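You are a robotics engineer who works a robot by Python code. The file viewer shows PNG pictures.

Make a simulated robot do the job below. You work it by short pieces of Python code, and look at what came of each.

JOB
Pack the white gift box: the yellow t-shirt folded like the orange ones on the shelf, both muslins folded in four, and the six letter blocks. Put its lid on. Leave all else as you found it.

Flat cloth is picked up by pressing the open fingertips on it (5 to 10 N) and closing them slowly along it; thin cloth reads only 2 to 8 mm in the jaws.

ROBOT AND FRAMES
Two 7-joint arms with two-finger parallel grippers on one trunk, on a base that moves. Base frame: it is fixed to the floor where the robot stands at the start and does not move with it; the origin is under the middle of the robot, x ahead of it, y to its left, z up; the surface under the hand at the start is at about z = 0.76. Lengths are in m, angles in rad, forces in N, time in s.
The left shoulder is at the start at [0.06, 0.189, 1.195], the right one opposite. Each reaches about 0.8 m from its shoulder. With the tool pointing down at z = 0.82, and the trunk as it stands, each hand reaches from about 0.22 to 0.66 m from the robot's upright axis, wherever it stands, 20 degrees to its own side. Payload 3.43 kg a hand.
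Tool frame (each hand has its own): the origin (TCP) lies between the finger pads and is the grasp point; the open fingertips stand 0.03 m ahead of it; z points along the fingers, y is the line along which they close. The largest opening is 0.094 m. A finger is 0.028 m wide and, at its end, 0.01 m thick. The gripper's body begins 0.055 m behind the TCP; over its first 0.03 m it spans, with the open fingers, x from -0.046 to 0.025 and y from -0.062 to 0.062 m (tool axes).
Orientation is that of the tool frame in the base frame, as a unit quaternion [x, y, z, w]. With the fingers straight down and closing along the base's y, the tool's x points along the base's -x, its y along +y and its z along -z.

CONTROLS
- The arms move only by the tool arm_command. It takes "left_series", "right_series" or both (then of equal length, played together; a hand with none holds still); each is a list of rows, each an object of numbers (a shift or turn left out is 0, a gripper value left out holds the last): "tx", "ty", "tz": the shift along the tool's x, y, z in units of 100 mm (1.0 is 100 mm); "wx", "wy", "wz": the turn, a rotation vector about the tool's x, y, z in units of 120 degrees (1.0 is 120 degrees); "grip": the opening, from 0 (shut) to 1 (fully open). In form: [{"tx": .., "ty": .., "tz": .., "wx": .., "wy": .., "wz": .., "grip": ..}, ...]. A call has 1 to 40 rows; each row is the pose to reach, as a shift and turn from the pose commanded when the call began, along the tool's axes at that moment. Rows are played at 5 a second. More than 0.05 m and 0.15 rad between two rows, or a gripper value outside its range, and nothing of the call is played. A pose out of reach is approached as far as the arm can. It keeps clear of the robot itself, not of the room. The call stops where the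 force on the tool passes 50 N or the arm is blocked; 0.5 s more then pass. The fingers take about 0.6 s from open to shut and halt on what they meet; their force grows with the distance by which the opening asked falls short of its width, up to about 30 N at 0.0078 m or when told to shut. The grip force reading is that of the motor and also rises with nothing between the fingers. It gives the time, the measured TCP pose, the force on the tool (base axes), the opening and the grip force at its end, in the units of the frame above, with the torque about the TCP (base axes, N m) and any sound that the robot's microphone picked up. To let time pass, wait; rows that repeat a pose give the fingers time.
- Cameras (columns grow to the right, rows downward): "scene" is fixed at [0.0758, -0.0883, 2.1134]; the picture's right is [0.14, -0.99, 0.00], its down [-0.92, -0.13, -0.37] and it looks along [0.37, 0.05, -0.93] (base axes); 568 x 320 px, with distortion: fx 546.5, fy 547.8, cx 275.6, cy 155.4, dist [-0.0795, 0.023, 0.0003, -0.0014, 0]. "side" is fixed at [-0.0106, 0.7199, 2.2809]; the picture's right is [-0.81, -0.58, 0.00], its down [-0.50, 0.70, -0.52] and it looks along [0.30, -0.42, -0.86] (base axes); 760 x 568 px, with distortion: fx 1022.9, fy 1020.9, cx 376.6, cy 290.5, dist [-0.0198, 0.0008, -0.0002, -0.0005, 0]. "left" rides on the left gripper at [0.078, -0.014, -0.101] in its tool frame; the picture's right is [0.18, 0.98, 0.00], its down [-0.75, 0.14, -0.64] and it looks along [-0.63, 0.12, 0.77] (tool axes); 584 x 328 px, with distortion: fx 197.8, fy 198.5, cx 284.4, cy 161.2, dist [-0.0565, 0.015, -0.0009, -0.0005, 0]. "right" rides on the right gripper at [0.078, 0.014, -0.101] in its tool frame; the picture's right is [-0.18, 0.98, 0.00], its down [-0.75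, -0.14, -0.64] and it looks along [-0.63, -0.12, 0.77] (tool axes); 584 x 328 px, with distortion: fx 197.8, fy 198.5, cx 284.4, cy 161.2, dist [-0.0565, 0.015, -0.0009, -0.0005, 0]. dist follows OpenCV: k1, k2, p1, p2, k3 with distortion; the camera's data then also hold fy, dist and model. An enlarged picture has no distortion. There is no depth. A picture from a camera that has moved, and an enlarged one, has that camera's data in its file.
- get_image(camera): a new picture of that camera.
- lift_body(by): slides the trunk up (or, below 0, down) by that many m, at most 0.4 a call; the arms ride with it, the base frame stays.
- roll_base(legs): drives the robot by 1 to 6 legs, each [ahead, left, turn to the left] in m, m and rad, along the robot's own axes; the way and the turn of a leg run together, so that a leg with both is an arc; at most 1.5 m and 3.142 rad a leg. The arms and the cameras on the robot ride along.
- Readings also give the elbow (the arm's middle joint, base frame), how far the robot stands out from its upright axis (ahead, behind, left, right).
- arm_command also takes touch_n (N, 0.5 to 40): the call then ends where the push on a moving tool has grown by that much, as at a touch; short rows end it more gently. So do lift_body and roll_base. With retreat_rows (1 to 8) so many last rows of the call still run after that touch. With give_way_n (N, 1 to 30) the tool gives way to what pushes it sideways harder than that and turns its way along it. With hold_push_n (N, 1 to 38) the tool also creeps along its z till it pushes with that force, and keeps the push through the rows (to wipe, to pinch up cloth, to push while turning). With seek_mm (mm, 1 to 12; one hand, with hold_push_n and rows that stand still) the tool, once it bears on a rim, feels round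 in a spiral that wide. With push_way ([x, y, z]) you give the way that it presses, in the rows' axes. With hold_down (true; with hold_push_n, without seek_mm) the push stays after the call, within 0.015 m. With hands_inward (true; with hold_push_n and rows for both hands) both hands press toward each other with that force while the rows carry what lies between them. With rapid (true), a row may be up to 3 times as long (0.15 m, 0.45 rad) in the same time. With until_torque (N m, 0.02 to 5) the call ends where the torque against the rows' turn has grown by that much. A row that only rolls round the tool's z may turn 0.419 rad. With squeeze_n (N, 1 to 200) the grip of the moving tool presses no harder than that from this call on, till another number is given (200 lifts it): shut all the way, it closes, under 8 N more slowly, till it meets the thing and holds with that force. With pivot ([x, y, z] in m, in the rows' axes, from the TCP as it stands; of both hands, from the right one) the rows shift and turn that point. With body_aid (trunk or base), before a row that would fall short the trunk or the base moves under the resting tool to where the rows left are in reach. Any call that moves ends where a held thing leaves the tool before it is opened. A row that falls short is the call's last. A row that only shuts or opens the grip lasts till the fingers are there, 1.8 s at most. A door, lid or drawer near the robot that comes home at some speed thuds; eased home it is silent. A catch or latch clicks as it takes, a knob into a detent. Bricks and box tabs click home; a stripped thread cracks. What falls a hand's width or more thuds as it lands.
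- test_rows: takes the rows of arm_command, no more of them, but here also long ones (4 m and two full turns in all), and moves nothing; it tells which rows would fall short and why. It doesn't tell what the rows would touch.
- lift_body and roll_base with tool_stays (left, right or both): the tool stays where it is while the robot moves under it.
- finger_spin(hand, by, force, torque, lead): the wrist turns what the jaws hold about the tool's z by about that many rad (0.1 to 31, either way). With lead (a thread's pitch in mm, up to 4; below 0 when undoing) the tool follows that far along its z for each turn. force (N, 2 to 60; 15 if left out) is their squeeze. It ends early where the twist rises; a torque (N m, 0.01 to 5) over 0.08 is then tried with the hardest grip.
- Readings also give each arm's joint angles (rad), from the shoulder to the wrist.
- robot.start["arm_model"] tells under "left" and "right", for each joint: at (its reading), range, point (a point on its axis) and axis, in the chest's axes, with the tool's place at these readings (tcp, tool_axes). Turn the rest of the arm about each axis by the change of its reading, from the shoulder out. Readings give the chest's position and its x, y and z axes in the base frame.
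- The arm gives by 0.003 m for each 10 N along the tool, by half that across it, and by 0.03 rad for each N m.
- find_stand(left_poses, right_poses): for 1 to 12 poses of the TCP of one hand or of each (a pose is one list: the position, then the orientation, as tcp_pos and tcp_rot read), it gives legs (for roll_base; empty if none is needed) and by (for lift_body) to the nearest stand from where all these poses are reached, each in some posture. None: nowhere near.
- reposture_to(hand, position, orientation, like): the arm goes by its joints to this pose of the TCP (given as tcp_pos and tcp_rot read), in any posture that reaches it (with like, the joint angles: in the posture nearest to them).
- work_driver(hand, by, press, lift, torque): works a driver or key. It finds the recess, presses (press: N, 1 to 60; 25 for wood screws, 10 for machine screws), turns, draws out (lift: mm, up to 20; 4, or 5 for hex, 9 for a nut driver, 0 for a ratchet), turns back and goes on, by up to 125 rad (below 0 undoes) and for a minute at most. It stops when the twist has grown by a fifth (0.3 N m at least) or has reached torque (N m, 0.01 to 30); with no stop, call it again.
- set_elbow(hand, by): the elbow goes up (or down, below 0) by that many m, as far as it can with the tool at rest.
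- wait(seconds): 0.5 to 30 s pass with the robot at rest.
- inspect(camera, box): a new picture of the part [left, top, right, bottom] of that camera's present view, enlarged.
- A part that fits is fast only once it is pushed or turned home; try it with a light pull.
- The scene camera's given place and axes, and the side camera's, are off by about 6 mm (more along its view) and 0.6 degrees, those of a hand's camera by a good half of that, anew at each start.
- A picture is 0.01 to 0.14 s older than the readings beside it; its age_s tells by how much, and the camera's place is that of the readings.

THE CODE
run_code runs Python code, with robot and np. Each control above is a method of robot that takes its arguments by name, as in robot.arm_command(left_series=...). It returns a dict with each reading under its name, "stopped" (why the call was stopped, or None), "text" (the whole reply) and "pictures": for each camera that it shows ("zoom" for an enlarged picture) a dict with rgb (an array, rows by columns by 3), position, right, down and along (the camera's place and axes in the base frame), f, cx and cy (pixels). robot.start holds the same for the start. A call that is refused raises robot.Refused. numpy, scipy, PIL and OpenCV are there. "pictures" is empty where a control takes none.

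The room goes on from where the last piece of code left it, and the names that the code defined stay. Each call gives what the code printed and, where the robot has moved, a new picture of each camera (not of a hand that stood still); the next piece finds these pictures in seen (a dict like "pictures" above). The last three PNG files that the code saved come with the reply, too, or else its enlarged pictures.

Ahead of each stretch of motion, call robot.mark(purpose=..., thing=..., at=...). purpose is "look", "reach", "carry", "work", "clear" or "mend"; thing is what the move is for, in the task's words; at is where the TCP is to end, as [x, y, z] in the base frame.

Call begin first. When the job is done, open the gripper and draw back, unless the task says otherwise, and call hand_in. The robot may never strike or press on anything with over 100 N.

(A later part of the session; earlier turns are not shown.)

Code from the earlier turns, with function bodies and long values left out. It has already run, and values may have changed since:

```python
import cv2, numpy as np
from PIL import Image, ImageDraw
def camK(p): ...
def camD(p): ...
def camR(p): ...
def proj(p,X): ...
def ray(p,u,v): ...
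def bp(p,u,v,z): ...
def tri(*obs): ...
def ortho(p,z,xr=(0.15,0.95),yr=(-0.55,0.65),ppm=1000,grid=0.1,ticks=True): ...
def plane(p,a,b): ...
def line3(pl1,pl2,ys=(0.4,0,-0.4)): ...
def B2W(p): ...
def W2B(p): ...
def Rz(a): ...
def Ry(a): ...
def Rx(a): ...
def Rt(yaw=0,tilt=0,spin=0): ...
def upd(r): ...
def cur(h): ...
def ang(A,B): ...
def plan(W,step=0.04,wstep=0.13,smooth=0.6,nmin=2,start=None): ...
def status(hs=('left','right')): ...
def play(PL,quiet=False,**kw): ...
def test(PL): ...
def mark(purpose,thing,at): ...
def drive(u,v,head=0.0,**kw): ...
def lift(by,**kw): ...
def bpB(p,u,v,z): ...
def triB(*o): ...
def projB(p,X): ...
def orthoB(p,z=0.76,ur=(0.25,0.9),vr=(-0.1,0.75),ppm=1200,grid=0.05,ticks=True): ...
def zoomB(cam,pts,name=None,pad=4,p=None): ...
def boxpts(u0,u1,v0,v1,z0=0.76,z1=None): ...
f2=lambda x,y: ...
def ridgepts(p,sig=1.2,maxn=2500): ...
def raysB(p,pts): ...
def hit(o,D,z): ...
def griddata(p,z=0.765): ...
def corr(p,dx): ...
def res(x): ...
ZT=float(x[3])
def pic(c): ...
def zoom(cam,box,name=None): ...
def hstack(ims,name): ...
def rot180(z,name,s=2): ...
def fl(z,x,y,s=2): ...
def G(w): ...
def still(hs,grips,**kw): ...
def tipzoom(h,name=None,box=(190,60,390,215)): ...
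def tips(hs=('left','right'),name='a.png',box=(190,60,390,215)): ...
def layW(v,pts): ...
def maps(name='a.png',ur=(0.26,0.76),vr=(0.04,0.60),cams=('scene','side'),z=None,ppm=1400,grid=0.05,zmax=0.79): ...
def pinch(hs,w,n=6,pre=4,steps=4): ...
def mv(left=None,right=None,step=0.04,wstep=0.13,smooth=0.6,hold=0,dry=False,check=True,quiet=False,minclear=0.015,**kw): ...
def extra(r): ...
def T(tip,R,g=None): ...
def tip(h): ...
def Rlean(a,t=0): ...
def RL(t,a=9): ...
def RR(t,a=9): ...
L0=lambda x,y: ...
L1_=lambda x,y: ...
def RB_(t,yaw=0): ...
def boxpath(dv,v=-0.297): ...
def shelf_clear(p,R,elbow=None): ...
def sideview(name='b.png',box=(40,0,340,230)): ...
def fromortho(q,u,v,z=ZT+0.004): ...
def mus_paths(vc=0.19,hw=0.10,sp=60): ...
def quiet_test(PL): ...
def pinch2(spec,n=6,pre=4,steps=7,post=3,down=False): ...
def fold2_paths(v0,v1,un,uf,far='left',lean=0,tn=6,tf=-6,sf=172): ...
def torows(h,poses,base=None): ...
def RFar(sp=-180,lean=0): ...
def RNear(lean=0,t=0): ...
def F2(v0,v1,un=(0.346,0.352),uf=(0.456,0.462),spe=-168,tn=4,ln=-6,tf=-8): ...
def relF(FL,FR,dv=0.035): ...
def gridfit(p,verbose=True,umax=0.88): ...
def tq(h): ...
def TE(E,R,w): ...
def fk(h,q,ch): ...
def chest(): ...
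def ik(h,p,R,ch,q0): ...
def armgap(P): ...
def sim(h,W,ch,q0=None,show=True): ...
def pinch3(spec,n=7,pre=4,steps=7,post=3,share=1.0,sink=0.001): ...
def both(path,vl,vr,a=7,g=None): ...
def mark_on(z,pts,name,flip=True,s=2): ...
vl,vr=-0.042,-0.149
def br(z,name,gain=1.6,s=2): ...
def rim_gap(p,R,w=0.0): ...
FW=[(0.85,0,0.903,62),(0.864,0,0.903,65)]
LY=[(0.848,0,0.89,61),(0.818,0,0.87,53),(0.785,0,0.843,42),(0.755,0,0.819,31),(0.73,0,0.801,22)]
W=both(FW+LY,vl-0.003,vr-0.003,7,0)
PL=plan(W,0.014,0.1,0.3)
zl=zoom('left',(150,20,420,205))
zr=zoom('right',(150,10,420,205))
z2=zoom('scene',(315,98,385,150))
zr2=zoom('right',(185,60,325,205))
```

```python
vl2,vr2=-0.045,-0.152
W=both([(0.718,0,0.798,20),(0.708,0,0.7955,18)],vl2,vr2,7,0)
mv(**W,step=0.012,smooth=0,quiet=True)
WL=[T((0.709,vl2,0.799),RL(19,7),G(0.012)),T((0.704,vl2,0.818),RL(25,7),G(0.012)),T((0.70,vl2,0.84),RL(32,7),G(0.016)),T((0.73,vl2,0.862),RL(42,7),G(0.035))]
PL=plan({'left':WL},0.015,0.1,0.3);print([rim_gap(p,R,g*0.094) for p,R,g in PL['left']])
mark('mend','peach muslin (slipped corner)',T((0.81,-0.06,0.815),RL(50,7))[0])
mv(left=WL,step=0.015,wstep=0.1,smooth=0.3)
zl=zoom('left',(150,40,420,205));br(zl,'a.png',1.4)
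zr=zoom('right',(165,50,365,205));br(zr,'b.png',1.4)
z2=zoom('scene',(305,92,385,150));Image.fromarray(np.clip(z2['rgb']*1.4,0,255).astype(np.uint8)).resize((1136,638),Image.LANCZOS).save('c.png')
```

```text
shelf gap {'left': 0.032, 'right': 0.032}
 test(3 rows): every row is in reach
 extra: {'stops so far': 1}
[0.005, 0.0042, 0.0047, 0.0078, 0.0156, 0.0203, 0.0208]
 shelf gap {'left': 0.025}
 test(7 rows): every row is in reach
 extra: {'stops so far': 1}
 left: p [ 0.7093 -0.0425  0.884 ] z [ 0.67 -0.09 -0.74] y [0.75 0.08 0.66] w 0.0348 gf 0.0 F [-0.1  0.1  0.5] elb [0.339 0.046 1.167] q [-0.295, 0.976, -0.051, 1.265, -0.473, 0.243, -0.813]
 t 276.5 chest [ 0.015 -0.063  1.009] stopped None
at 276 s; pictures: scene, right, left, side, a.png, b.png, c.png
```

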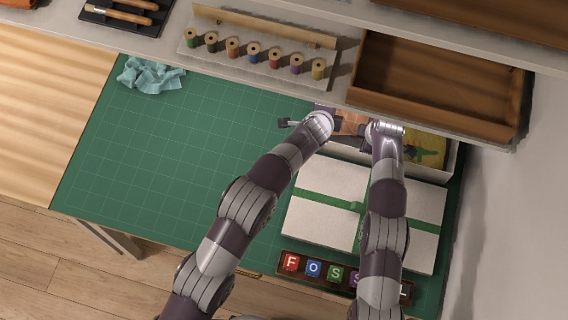

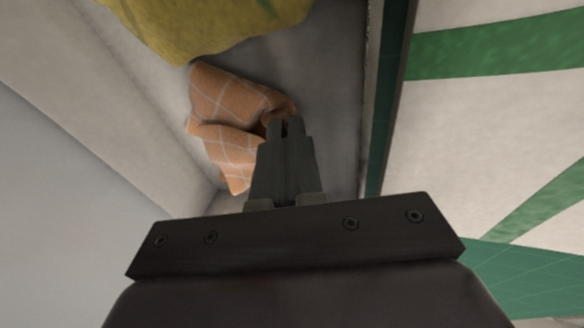

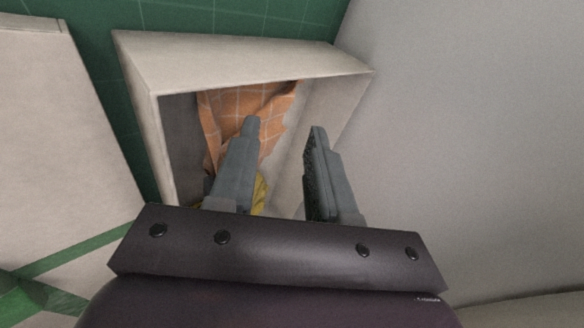

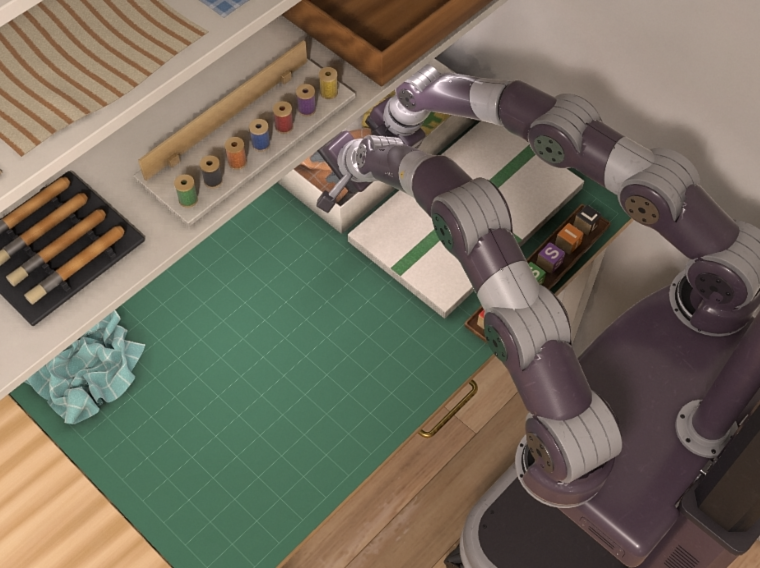

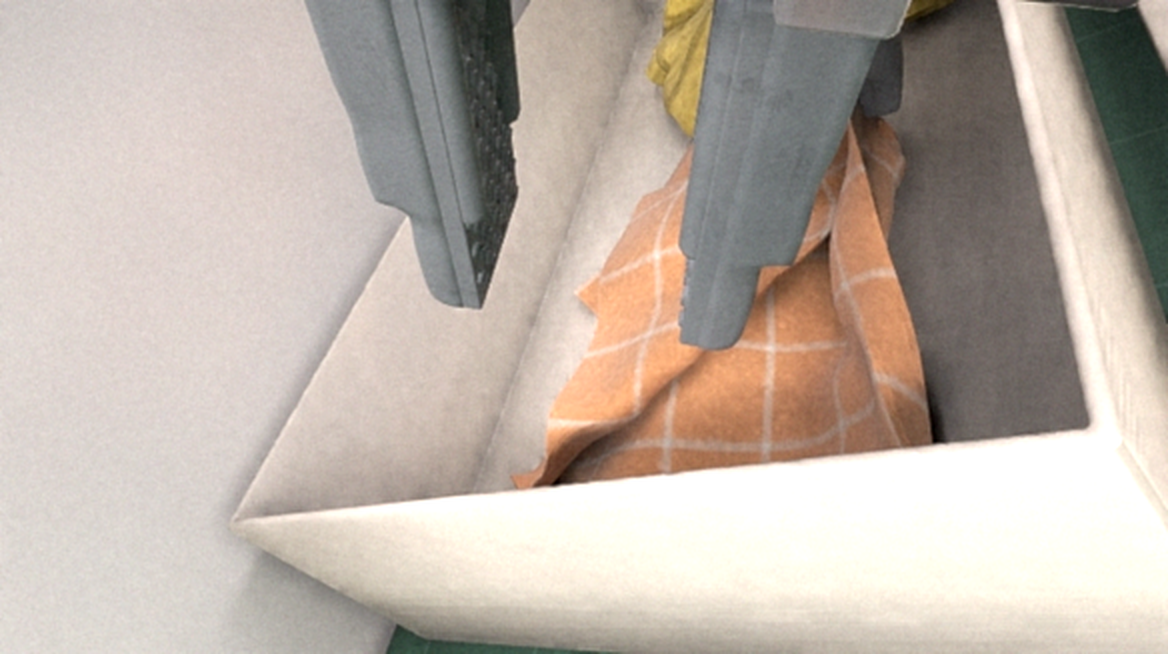

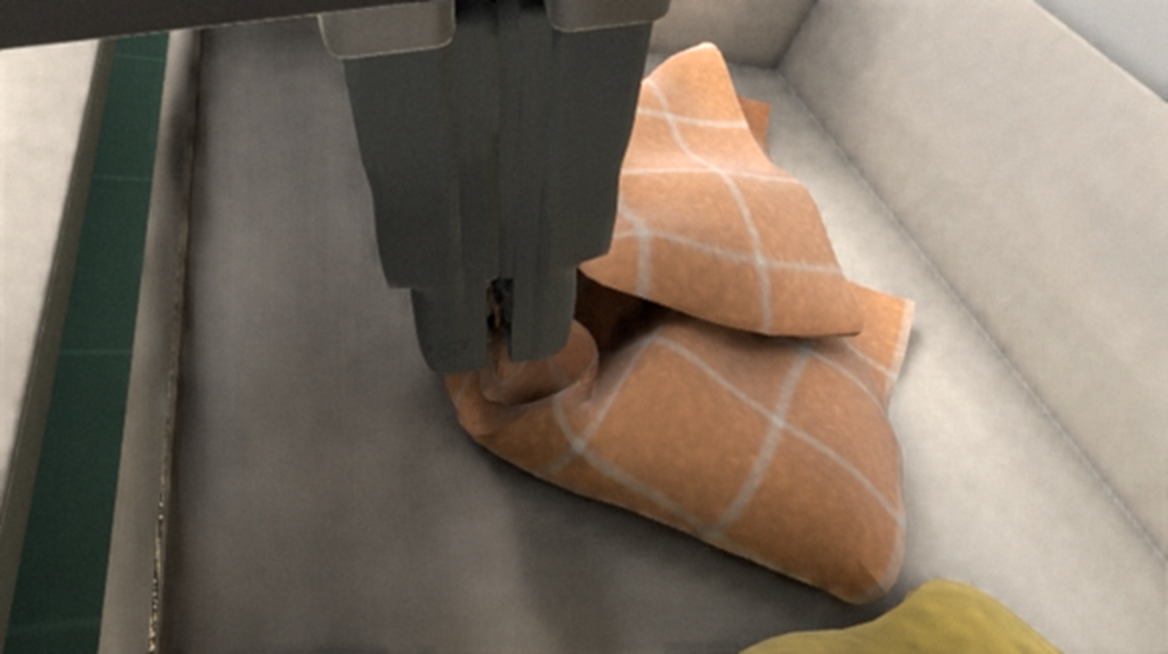

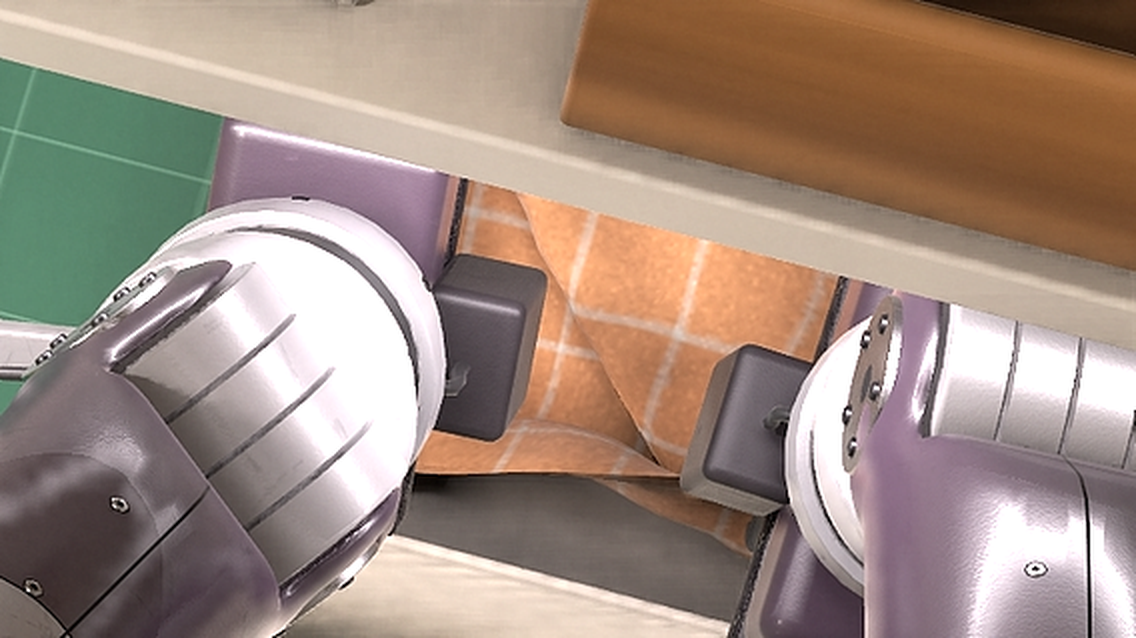

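```python
zl3=zoom('left',(190,70,320,190));br(zl3,'a.png',1.4)
zr3=zoom('right',(175,85,295,200));br(zr3,'b.png',1.5)
def bo(z,zz,ur,vr,ppm=3000,g=1.4): return Image.fromarray(np.clip(np.array(orthoB(z,zz,ur,vr,ppm,0.02)).astype(float)*g,0,255).astype(np.uint8))
z4=zoom('side',(285,135,350,205))
hstack([bo(zl,0.785,(0.66,0.88),(-0.22,0.0),2400),bo(zr,0.785,(0.66,0.88),(-0.22,0.0),2400),bo(z2,0.785,(0.66,0.88),(-0.22,0.0),2400)],'c.png')
print('top far-left',triB(fl(zl,550,425),fl(zr,705,45)))
print('peek',triB(fl(zl,578,293),fl(zr,912,300)))
print('low corner',triB(fl(zl,513,478),fl(zr,770,103)))
print('top far-right',triB(fl(zl,645,197),fl(zr,860,333)))
print('x1',triB(fl(zl,657,255),fl(zr,760,262)),'x2',triB(fl(zl,645,335),fl(zr,722,172)),'x3',triB(fl(zl,636,412),fl(zr,668,118)))
```

```text
top far-left (array([ 0.7988, -0.054 ,  0.8041]), [0.0012, 0.0012])
peek (array([ 0.8394, -0.1332,  0.7794]), [0.0002, 0.0002])
low corner (array([ 0.8351, -0.0517,  0.7838]), [0.0003, 0.0003])
top far-right (array([ 0.7964, -0.1554,  0.7952]), [0.0015, 0.0015])
x1 (array([ 0.7884, -0.1283,  0.7885]), [0.0018, 0.0018]) x2 (array([ 0.7903, -0.0961,  0.7875]), [0.0014, 0.0014]) x3 (array([ 0.7872, -0.0683,  0.7848]), [0.0003, 0.0003])
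at 276 s; pictures: a.png, b.png, c.png
```

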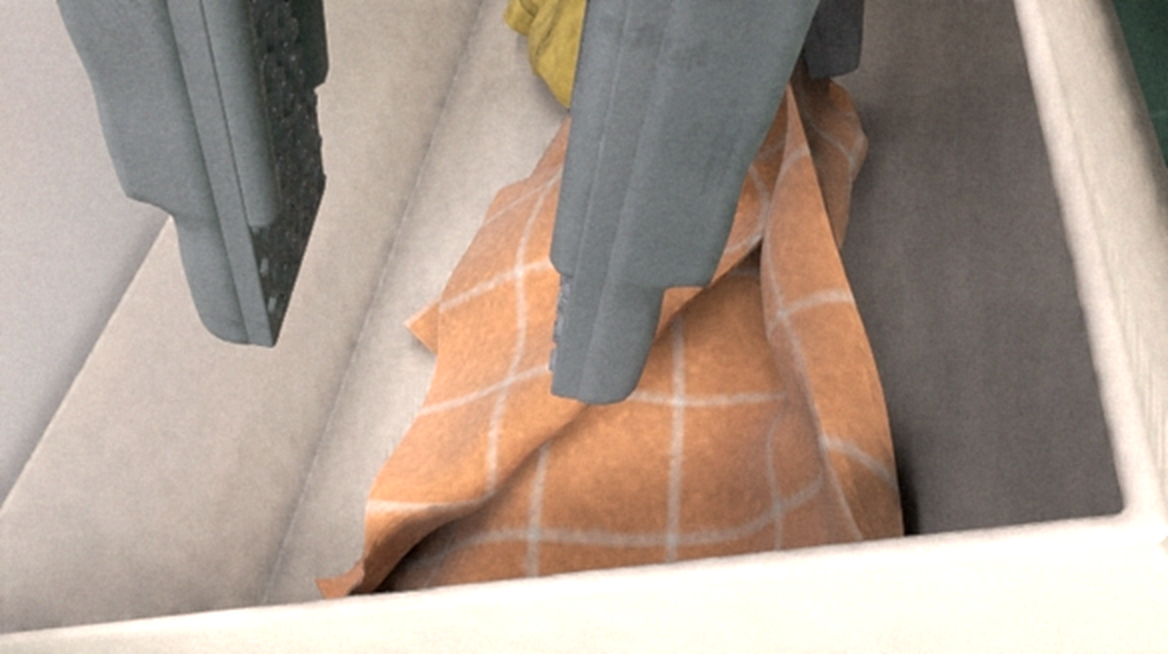

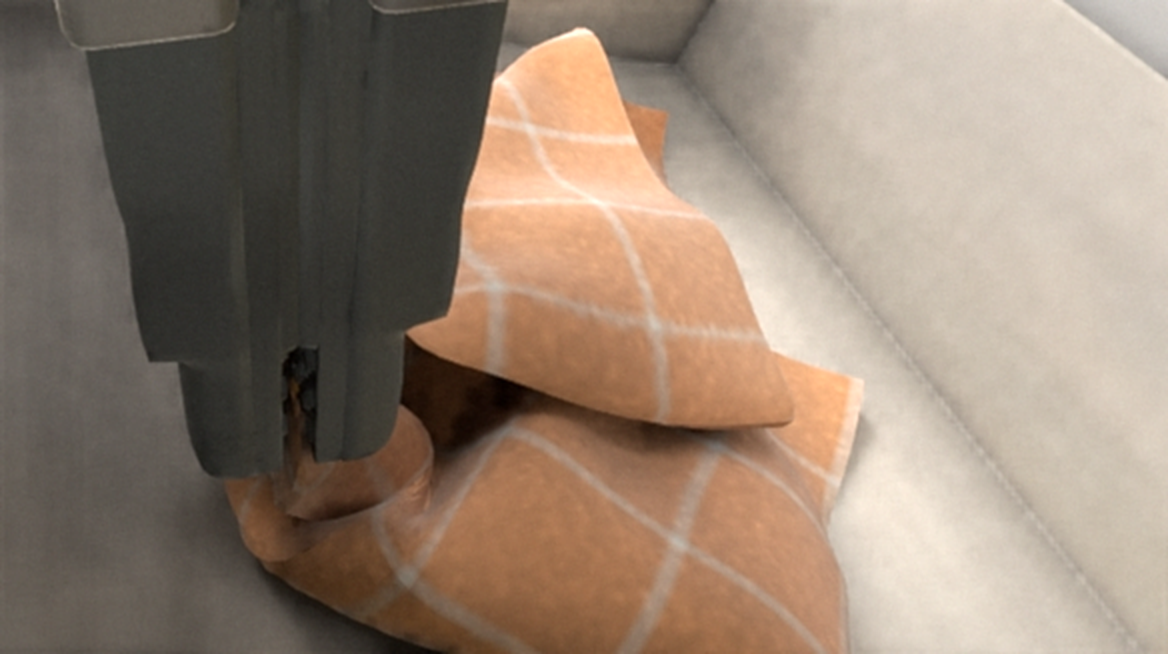

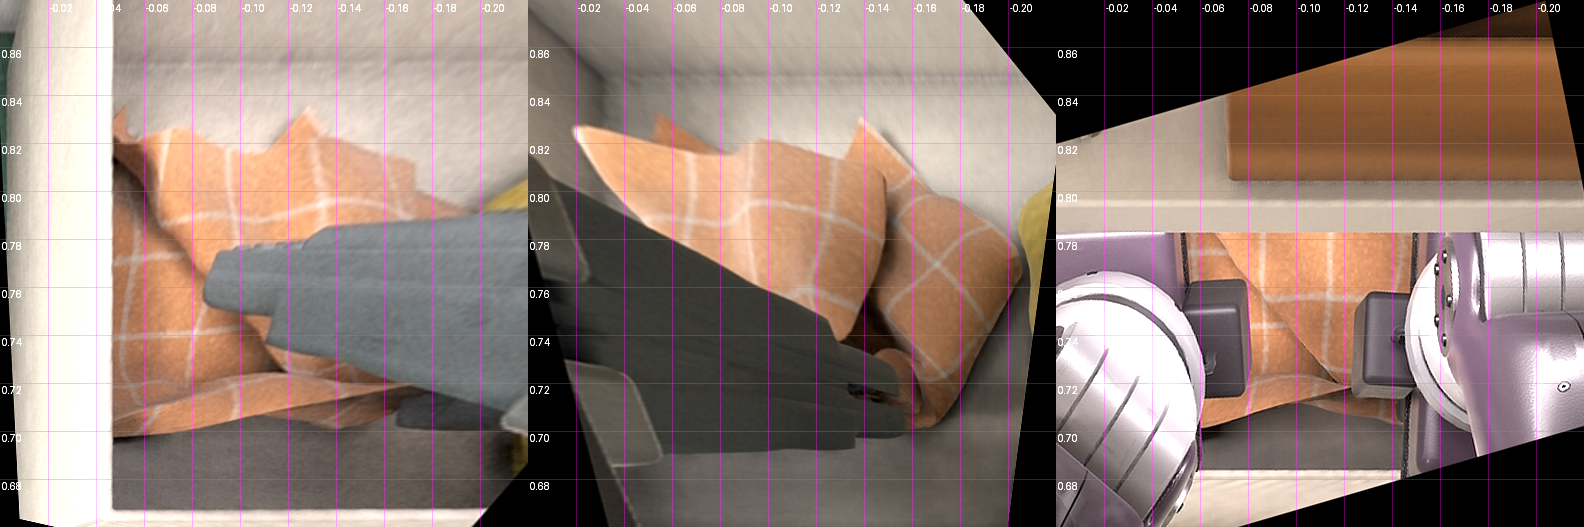

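```python
def hand_pts(w=0.0):
    P=[(x,y,z) for x in(-0.02,0.0,0.025) for y in np.linspace(-0.062,0.062,21) for z in(-0.055,-0.07,-0.085)]
    P+=[(x,y,z) for x in(-0.046,-0.033) for y in np.linspace(-0.02,0.02,7) for z in np.linspace(-0.055,-0.1,8)]
    P+=[(x,y,z) for x in(-0.02,0.025) for y in np.linspace(-0.055,0.055,15) for z in(-0.095,-0.105,-0.115)]
    P+=[(0.038*np.cos(a),0.038*np.sin(a),z) for a in np.linspace(0,6.28,20) for z in np.linspace(-0.11,-0.2,10)]
    P+=[(x,s*(w/2+(0.01 if z>0.016 else 0.013+0.008*(0.016-z)/0.07)),z) for x in(-0.014,0.014) for s in(-1,1) for z in np.linspace(-0.055,0.03,24)]
    P+=[(0.082+x,y,-0.105+z) for x in np.linspace(-0.025,0.025,5) for y in np.linspace(-0.036,0.036,7) for z in np.linspace(-0.025,0.025,5)]
    P+=[(x,y,-0.115) for x in np.linspace(0.03,0.07,6) for y in(-0.02,0,0.02)]
    return np.array(P)
def rim_gap(p,R,w=0.0):
    P=p+hand_pts(w)@R.T;best=9
    for u0,u1,v0,v1 in((0.651,0.658,-0.382,-0.008),(0.872,0.879,-0.382,-0.008),(0.653,0.879,-0.012,-0.008),(0.653,0.879,-0.382,-0.378)):
        d=np.stack([np.maximum(np.maximum(u0-P[:,0],P[:,0]-u1),0),np.maximum(np.maximum(v0-P[:,1],P[:,1]-v1),0),np.maximum(P[:,2]-0.845,0)],1)
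        best=min(best,np.linalg.norm(d,axis=1).min())
    return round(float(best),4)
print(triB(fl(zr3,790,425),fl(zl3,500,188)),[bpB(*fl(zr3,*q),0.795).round(3) for q in((790,425),(660,425),(495,375),(410,335))])
ch=chest()
for du in(0,0.025):
  c2=(ch[0]+du,)+ch[1:]
  for yaw,t,sp in((-20,46,-175),(-15,42,-180),(-10,40,-185),(-10,45,-190),(-5,40,-185),(-25,45,-170)):
    R=Rt(yaw,t,sp);p,_,_=T((0.783,-0.14,0.785),R)
    q,ep,er=ik('left',p,R,c2,np.array([-0.4,1.3,-0.1,0.7,-0.3,0.4,-2.7]))
    print(du,yaw,t,sp,'y',R[:,1].round(2),'q',q.round(2),'err %.3f %.1f'%(ep,er),'rim',rim_gap(p,R,0.035),'shelf %.3f'%shelf_clear(p,R))
```

```text
(array([ 0.7964, -0.1558,  0.7958]), [0.0021, 0.0021]) [array([ 0.794, -0.156,  0.795]), array([ 0.769, -0.156,  0.795]), array([ 0.743, -0.147,  0.795]), array([ 0.731, -0.139,  0.795])]
0 -20 46 -175 y [-0.28 -0.96  0.06] q [-0.37  1.59 -0.21  0.54 -0.06  0.43 -2.98] err 0.002 0.8 rim 0.0002 shelf 0.101
0 -15 42 -180 y [-0.26 -0.97  0.  ] q [-0.38  1.66 -0.21  0.34 -0.14  0.62 -2.94] err 0.008 0.7 rim 0.0065 shelf 0.089
0 -10 40 -185 y [-0.24 -0.97 -0.06] q [-0.4   1.65 -0.21  0.34 -0.23  0.67 -2.87] err 0.014 1.3 rim 0.0091 shelf 0.084
0 -10 45 -190 y [-0.29 -0.95 -0.12] q [-0.41  1.67 -0.21  0.34 -0.3   0.59 -2.9 ] err 0.004 0.3 rim 0.0 shelf 0.098
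0 -5 40 -185 y [-0.15 -0.99 -0.06] q [-0.42  1.65 -0.21  0.34 -0.33  0.69 -2.72] err 0.017 1.6 rim 0.0091 shelf 0.084
0 -25 45 -170 y [-0.3  -0.94  0.12] q [-0.37  1.62 -0.21  0.46 -0.01  0.49 -2.98] err 0.007 3.5 rim 0.004 shelf 0.098
0.025 -20 46 -175 y [-0.28 -0.96  0.06] q [-0.38  1.32 -0.02  0.81 -0.08  0.23 -2.95] err 0.000 0.0 rim 0.0002 shelf 0.101
0.025 -15 42 -180 y [-0.26 -0.97  0.  ] q [-0.4   1.4  -0.08  0.69 -0.23  0.42 -2.83] err 0.000 0.0 rim 0.0065 shelf 0.089
0.025 -10 40 -185 y [-0.24 -0.97 -0.06] q [-0.42  1.49 -0.13  0.55 -0.29  0.57 -2.79] err 0.000 0.0 rim 0.0091 shelf 0.084
0.025 -10 45 -190 y [-0.29 -0.95 -0.12] q [-0.43  1.35 -0.01  0.72 -0.52  0.36 -2.64] err 0.000 0.0 rim 0.0 shelf 0.098
0.025 -5 40 -185 y [-0.15 -0.99 -0.06] q [-0.44  1.58 -0.18  0.44 -0.37  0.67 -2.66] err 0.000 0.0 rim 0.0091 shelf 0.084
0.025 -25 45 -170 y [-0.3  -0.94  0.12] q [-0.38  1.42 -0.21  0.9  -0.02  0.25 -2.98] err 0.005 2.8 rim 0.004 shelf 0.098
at 276 s; pictures: none, as the robot has not moved
```

```python
WR=[T((0.709,vr2,0.799),RR(19,7),G(0.014)),T((0.703,vr2,0.818),RR(25,7),G(0.014)),T((0.698,vr2,0.84),RR(32,7),G(0.016)),T((0.675,-0.165,0.878),RR(38,7),G(0.02)),T((0.54,-0.22,0.90),RR(28,7),G(0.03))]
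pl,Rl=cur('left');t0=tip('left')
WL=[(pl,Rl),(pl,Rl),(pl,Rl),T(t0+[-0.005,0,0.008],Rt(-4,42,-100),G(0.035)),T((0.715,-0.075,0.868),Rt(-10,42,-175),G(0.035))]
PL=plan({'left':WL,'right':WR},0.025,0.13,0.3)
for h in PL: print(h,[rim_gap(p,R,g*0.094) for p,R,g in PL[h]]);
s=sim('left',PL['left'],chest(),show=False);print([ (x[0][4:].round(2).tolist(),round(x[3],3)) for x in s[::3]])
mark('clear','peach muslin',WR[-1][0])
mv(left=WL,right=WR,step=0.025,smooth=0.3,dry=True)
```

```text
left [0.0209, 0.0209, 0.0204, 0.0174, 0.0158, 0.0162, 0.0172, 0.0188, 0.0208, 0.0232, 0.0261, 0.0292, 0.0328, 0.0343, 0.0353, 0.0364, 0.0371]
right [0.0066, 0.0055, 0.0077, 0.0114, 0.0152, 0.0204, 0.026, 0.0355, 0.0466, 0.0546, 0.0604, 0.0677, 0.0761, 0.0852, 0.0949, 0.105, 0.1101]
[([-0.45, 0.25, -0.84], np.float64(0.04)), ([-0.52, 0.27, -0.91], np.float64(0.038)), ([-0.6, 0.28, -1.19], np.float64(0.039)), ([-0.59, 0.26, -1.56], np.float64(0.042)), ([-0.55, 0.24, -1.97], np.float64(0.043)), ([-0.48, 0.25, -2.4], np.float64(0.043))]
 shelf gap {'left': 0.036, 'right': 0.027}
 test(17 rows): every row is in reach
at 276 s; pictures: scene, side
```

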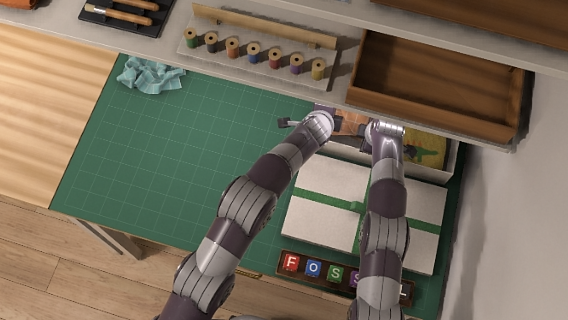

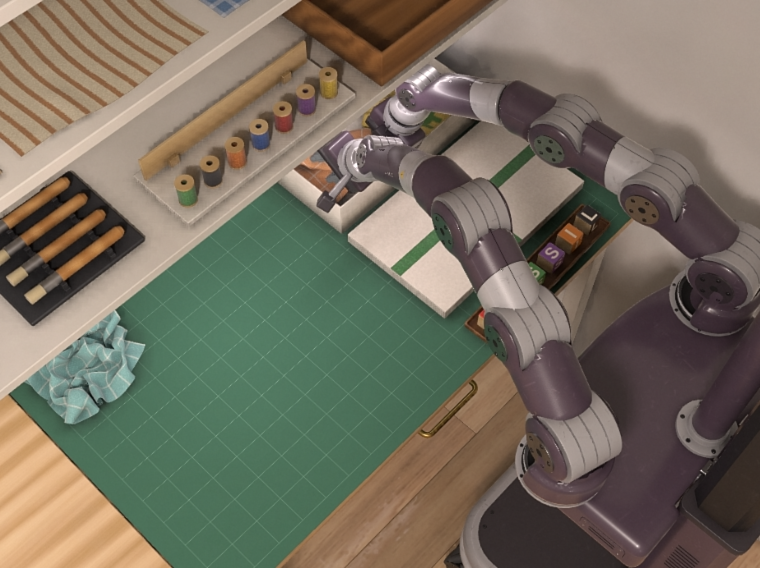

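```python
mv(left=WL,right=WR,step=0.025,smooth=0.3)
mark('mend','peach muslin (slipped corner)',T((0.783,-0.14,0.785),Rt(-10,39,-185))[0])
drive(0.04,-0.072);status()
zl=zoom('left',(170,20,420,205));Image.fromarray(np.clip(zl['rgb']*1.4,0,255).astype(np.uint8)).resize((1168,654),Image.LANCZOS).save('a.png')
zr=zoomB('right',boxpts(0.66,0.87,-0.22,-0.01,0.77,0.82));br(zr,'b.png',1.4)
```

```text
shelf gap {'left': 0.036, 'right': 0.027}
 test(17 rows): every row is in reach
 extra: {'stops so far': 1}
 left: p [ 0.6963 -0.0713  0.8906] z [ 0.66 -0.12 -0.74] y [-0.11 -0.99  0.06] w 0.0348 gf 0.1 F [-0.   0.2  0.4] elb [0.332 0.034 1.174] q [-0.344, 0.991, -0.129, 1.33, -0.473, 0.244, -2.466]
 right: p [ 0.5255 -0.2238  0.9265] z [ 0.47  0.1  -0.88] y [-0.88  0.06 -0.47] w 0.0295 gf 0.0 F [-0.4 -0.1  0. ] elb [ 0.207 -0.249  1.268] q [-0.017, 0.033, 0.663, 1.634, 0.3, 0.33, -1.78]
 t 280.9 chest [ 0.015 -0.064  1.01 ] stopped None
 extra: {'stops so far': 1}
 base [ 0.0424 -0.0709  0.    ] 0.09 None
 left: p [ 0.7236 -0.0844  0.8907] z [ 0.66 -0.12 -0.74] y [-0.11 -0.99  0.06] w 0.0348 gf 0.0 F [0.  0.  0.5] elb [0.36  0.022 1.174] q [-0.344, 0.99, -0.127, 1.333, -0.482, 0.241, -2.457]
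 right: p [ 0.5525 -0.2361  0.9267] z [ 0.47  0.1  -0.88] y [-0.88  0.06 -0.47] w 0.0295 gf 0.0 F [-0.3 -0.1  0. ] elb [ 0.233 -0.26   1.268] q [-0.017, 0.031, 0.663, 1.634, 0.3, 0.33, -1.78]
 t 282.4 chest [ 0.043 -0.074  1.01 ] stopped None
at 282 s; pictures: scene, right, left, side, a.png, b.png
```

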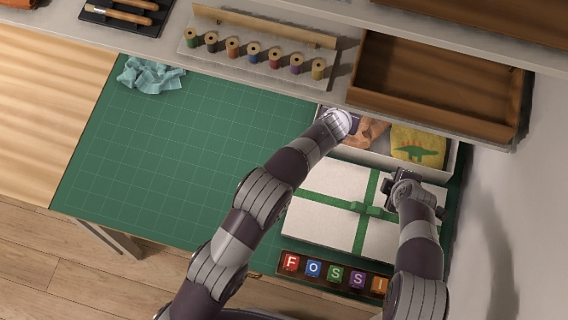

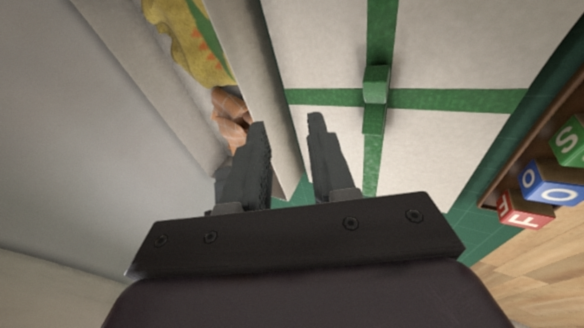

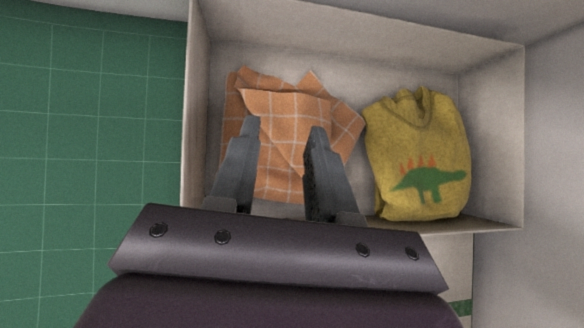

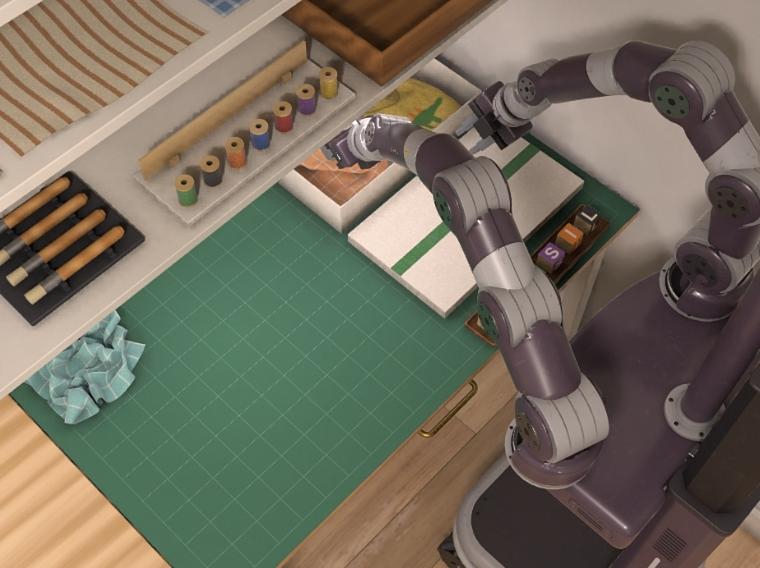

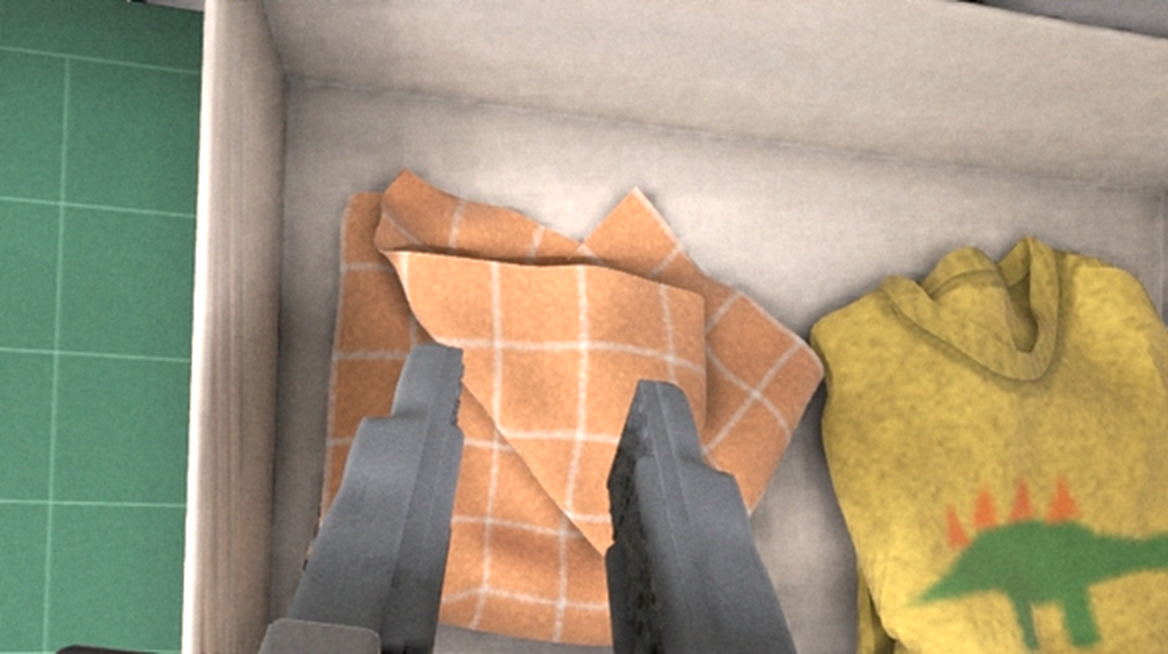

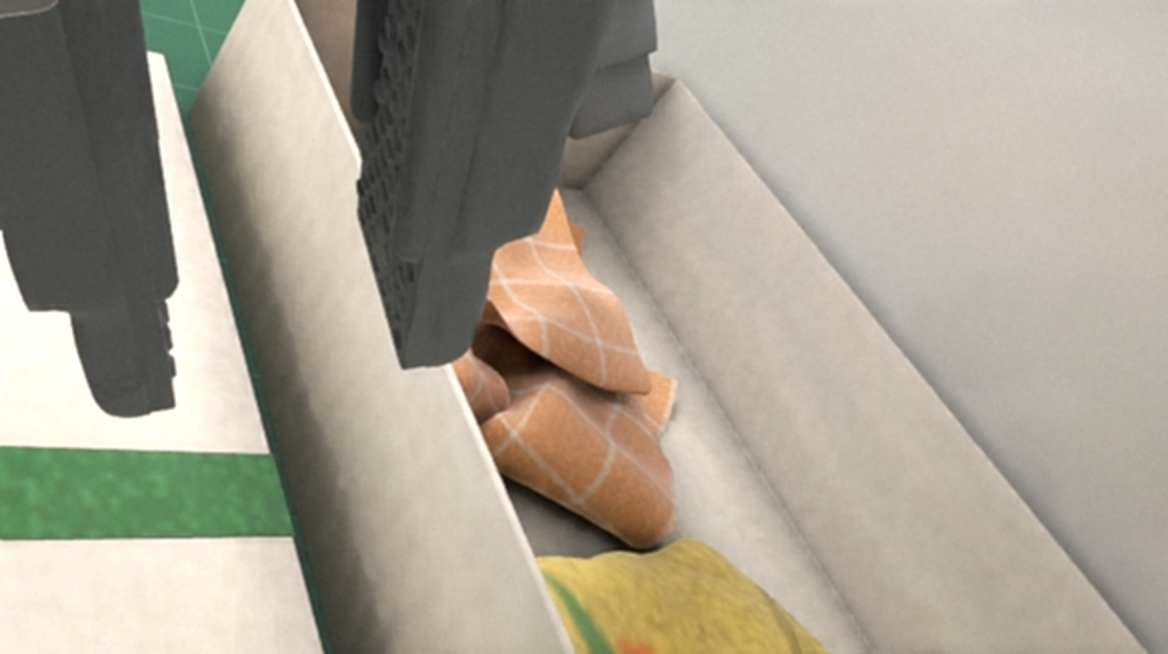

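```python
L=lambda x,y:(zl,x/2,y/2)
print('corner',triB(L(705,295),fl(zr,650,392)))
print('roll stripe',triB(L(705,372),fl(zr,606,388)))
print('stripe x',triB(L(668,355),fl(zr,603,345)),triB(L(583,345),fl(zr,577,287)))
print('belly x',triB(L(752,393),fl(zr,612,438)),'belly x2',triB(L(708,338),fl(zr,620,398)))
print('A',triB(L(637,187),fl(zr,677,382)),'belly end',triB(L(822,368),fl(zr,655,545)))
print('D end',triB(L(385,252),fl(zr,556,190)))
bo(zl,0.78,(0.65,0.88),(-0.39,0.0),3000).save('a.png')
```

```text
corner (array([ 0.7949, -0.1564,  0.7981]), [0.0022, 0.0022])
roll stripe (array([ 0.7691, -0.1573,  0.7995]), [0.0009, 0.0009])
stripe x (array([ 0.7728, -0.1421,  0.8045]), [0.0007, 0.0007]) (array([ 0.7751, -0.1142,  0.8046]), [0.0006, 0.0006])
belly x (array([ 0.7632, -0.1758,  0.7966]), [0.0014, 0.0014]) belly x2 (array([ 0.7806, -0.1585,  0.7958]), [0.0025, 0.0025])
A (array([ 0.8382, -0.1368,  0.7821]), [0.0017, 0.0017]) belly end (array([ 0.7749, -0.2082,  0.7849]), [0.0036, 0.0036])
D end (array([ 0.8016, -0.0518,  0.8011]), [0.0017, 0.0017])
at 282 s; pictures: a.png
```

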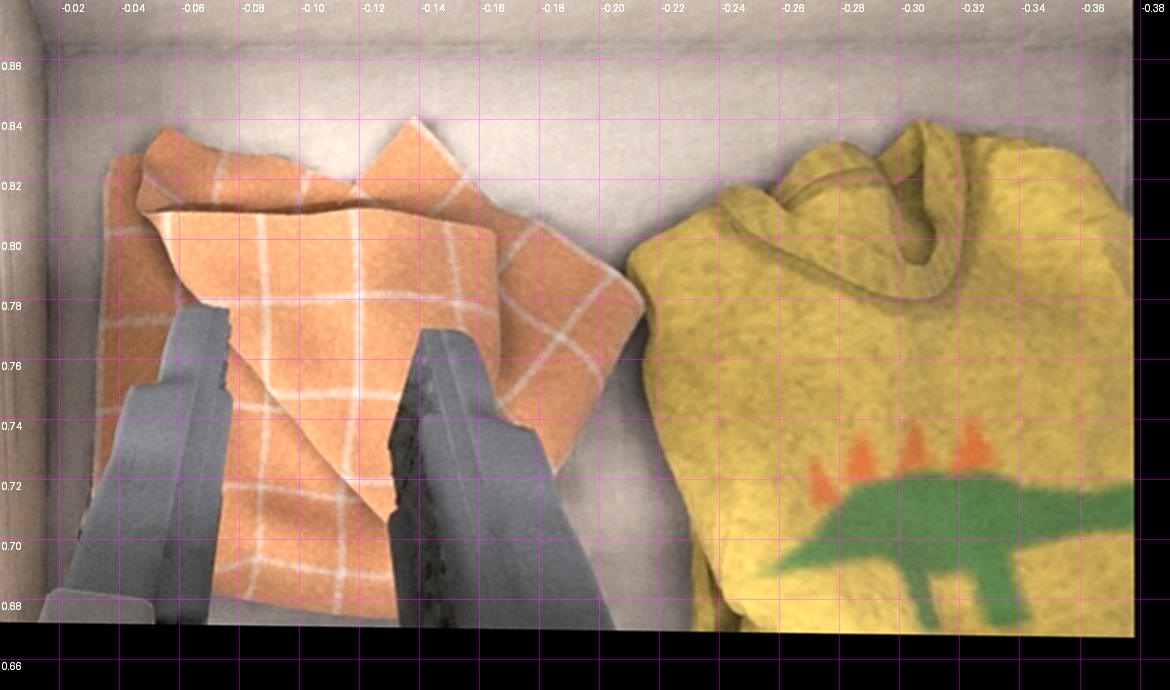

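```python
Rd=Rt(-6,40,-197);print(Rd[:,1].round(2))
def TE2(E,R,w): return T(np.array(E)-w/2*R[:,1],R,G(w))   # E: inner tip edge of the +y finger
Ed=np.array([0.786,-0.166,0.7935])
WL=[TE2(Ed+[-0.015,0.01,0.04],Rd,0.036),TE2(Ed,Rd,0.036)]
PL=plan({'left':WL},0.018,0.1,0.3);print([rim_gap(p,R,g*0.094) for p,R,g in PL['left']]);sim('left',PL['left'],chest())
mv(left=WL,step=0.018,wstep=0.1,smooth=0.3)
def top(name='a.png',box=(200,50,390,205),g=1.4):
    z=zoom('left',box);Image.fromarray(np.clip(z['rgb']*g,0,255).astype(np.uint8)).resize((1168,654),Image.LANCZOS).save(name);return z
zl=top();zr=zoomB('right',boxpts(0.72,0.84,-0.2,-0.1,0.78,0.82));br(zr,'b.png',1.5)
```

```text
[-0.32 -0.93 -0.19]
[0.0517, 0.0455, 0.0397, 0.0363, 0.0345, 0.0297, 0.0245, 0.0218]
   left [ 0.747 -0.094  0.865] q [-0.35  1.03 -0.14  1.28 -0.47  0.27 -2.5 ] err 0.000 0.0 arm 0.024 hand 0.023 wrist [ 0.593 -0.067  1.04 ]
   left [ 0.755 -0.106  0.857] q [-0.37  1.1  -0.16  1.19 -0.45  0.33 -2.59] err 0.000 0.0 arm 0.023 hand 0.022 wrist [ 0.602 -0.082  1.034]
   left [ 0.763 -0.118  0.85 ] q [-0.39  1.17 -0.18  1.08 -0.43  0.4  -2.68] err 0.000 0.0 arm 0.023 hand 0.024 wrist [ 0.611 -0.097  1.028]
   left [ 0.771 -0.13   0.843] q [-0.41  1.26 -0.2   0.96 -0.41  0.48 -2.77] err 0.000 0.0 arm 0.025 hand 0.028 wrist [ 0.62  -0.112  1.022]
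   left [ 0.778 -0.14   0.834] q [-0.42  1.36 -0.22  0.81 -0.39  0.56 -2.85] err 0.000 0.0 arm 0.031 hand 0.035 wrist [ 0.628 -0.124  1.014]
   left [ 0.783 -0.144  0.819] q [-0.43  1.44 -0.23  0.7  -0.37  0.6  -2.88] err 0.000 0.0 arm 0.043 hand 0.050 wrist [ 0.633 -0.128  0.999]
   left [ 0.789 -0.147  0.804] q [-0.43  1.56 -0.24  0.51 -0.34  0.67 -2.92] err 0.000 0.0 arm 0.058 hand 0.065 wrist [ 0.639 -0.132  0.984]
   left [ 0.792 -0.149  0.797] q [-0.43  1.63 -0.21  0.34 -0.31  0.74 -2.95] err 0.001 0.1 arm 0.068 hand 0.072 wrist [ 0.64  -0.133  0.977]
 shelf gap {'left': 0.022}
 test(8 rows): every row is in reach
 extra: {'stops so far': 1}
 left: p [ 0.7728 -0.1478  0.8194] z [ 0.64 -0.07 -0.77] y [-0.32 -0.93 -0.19] w 0.0348 gf 0.1 F [0.  0.  0.4] elb [ 0.393 -0.019  0.989] q [-0.431, 1.665, -0.279, 0.354, -0.307, 0.752, -2.957]
 t 284.4 chest [ 0.043 -0.074  1.008] stopped None
at 284 s; pictures: scene, left, side, a.png, b.png
```

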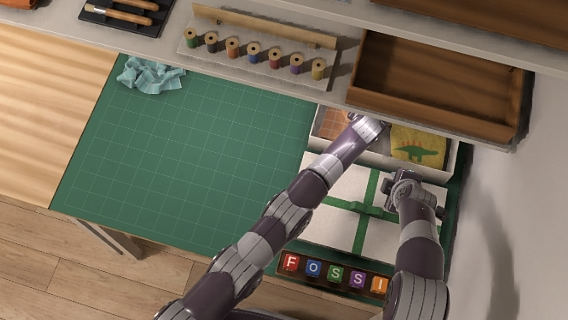

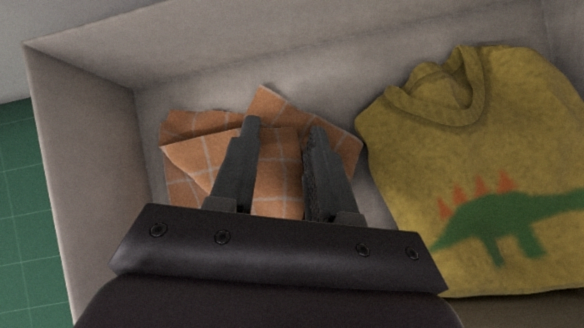

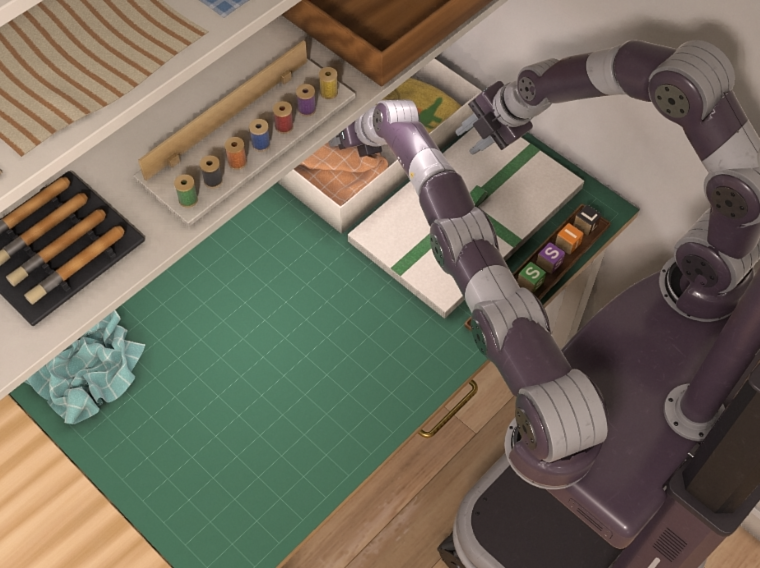

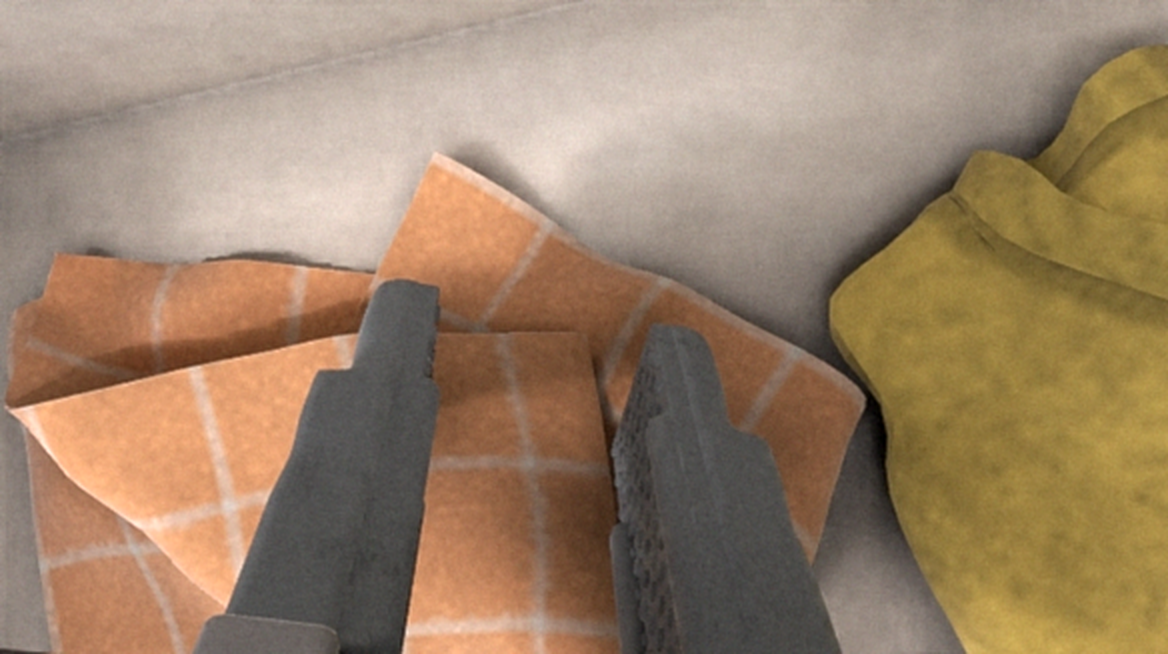

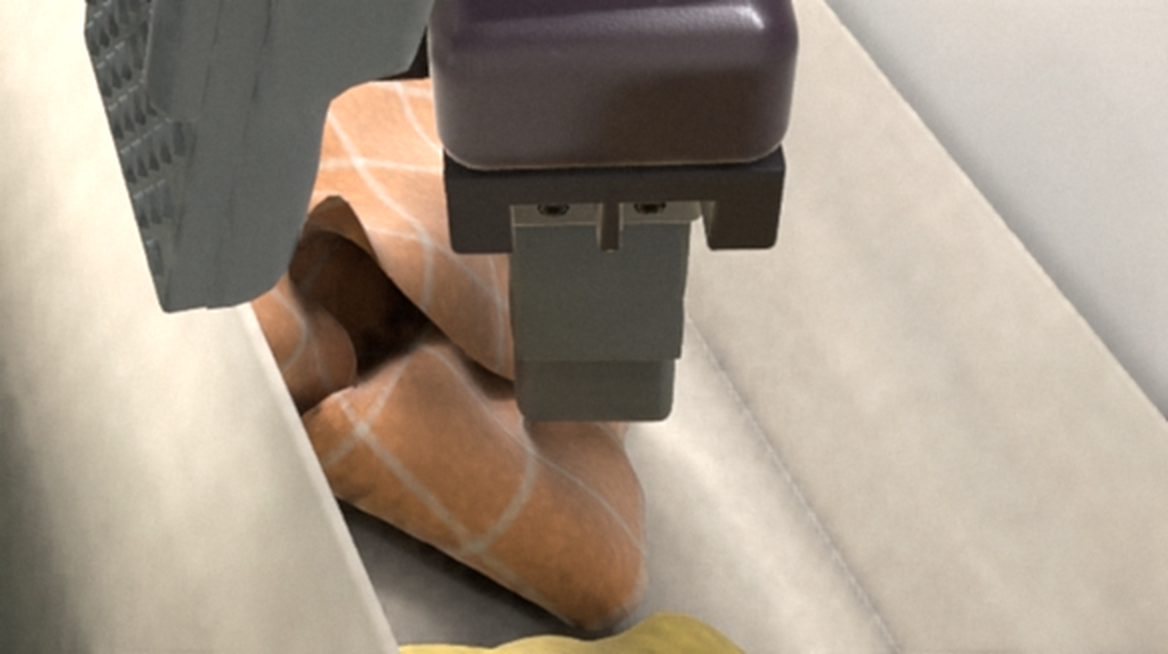

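```python
hy=Rd[:,1].copy();hy[2]=0;hy/=np.linalg.norm(hy)
E1=Ed-0.024*hy+np.array([-0.005,0.0,-0.003])
W=[TE2(Ed+(E1-Ed)*f+np.array([0,0,-0.002])*(1-f),Rd,w) for f,w in((0.1,0.033),(0.3,0.028),(0.5,0.022),(0.7,0.016),(0.85,0.01),(0.95,0.004),(1,0))]
r=play({'left':W+[W[-1]]*3},False)
zl=top();zr=zoomB('right',boxpts(0.72,0.84,-0.2,-0.1,0.78,0.82));br(zr,'b.png',1.5)
```

```text
extra: {'left_mean force': [0.08, 0.02, 0.44], 'right_mean force': [-0.42, -0.19, 0.21], 'stops so far': 1}
 left: p [ 0.77   -0.1413  0.8139] z [ 0.64 -0.07 -0.77] y [-0.32 -0.93 -0.19] w 0.0 gf 23.8 F [0.  0.  0.4] elb [ 0.393 -0.017  1.026] q [-0.424, 1.525, -0.225, 0.597, -0.367, 0.606, -2.885]
 t 286.8 chest [ 0.043 -0.074  1.01 ] stopped None
at 287 s; pictures: scene, left, side, a.png, b.png
```

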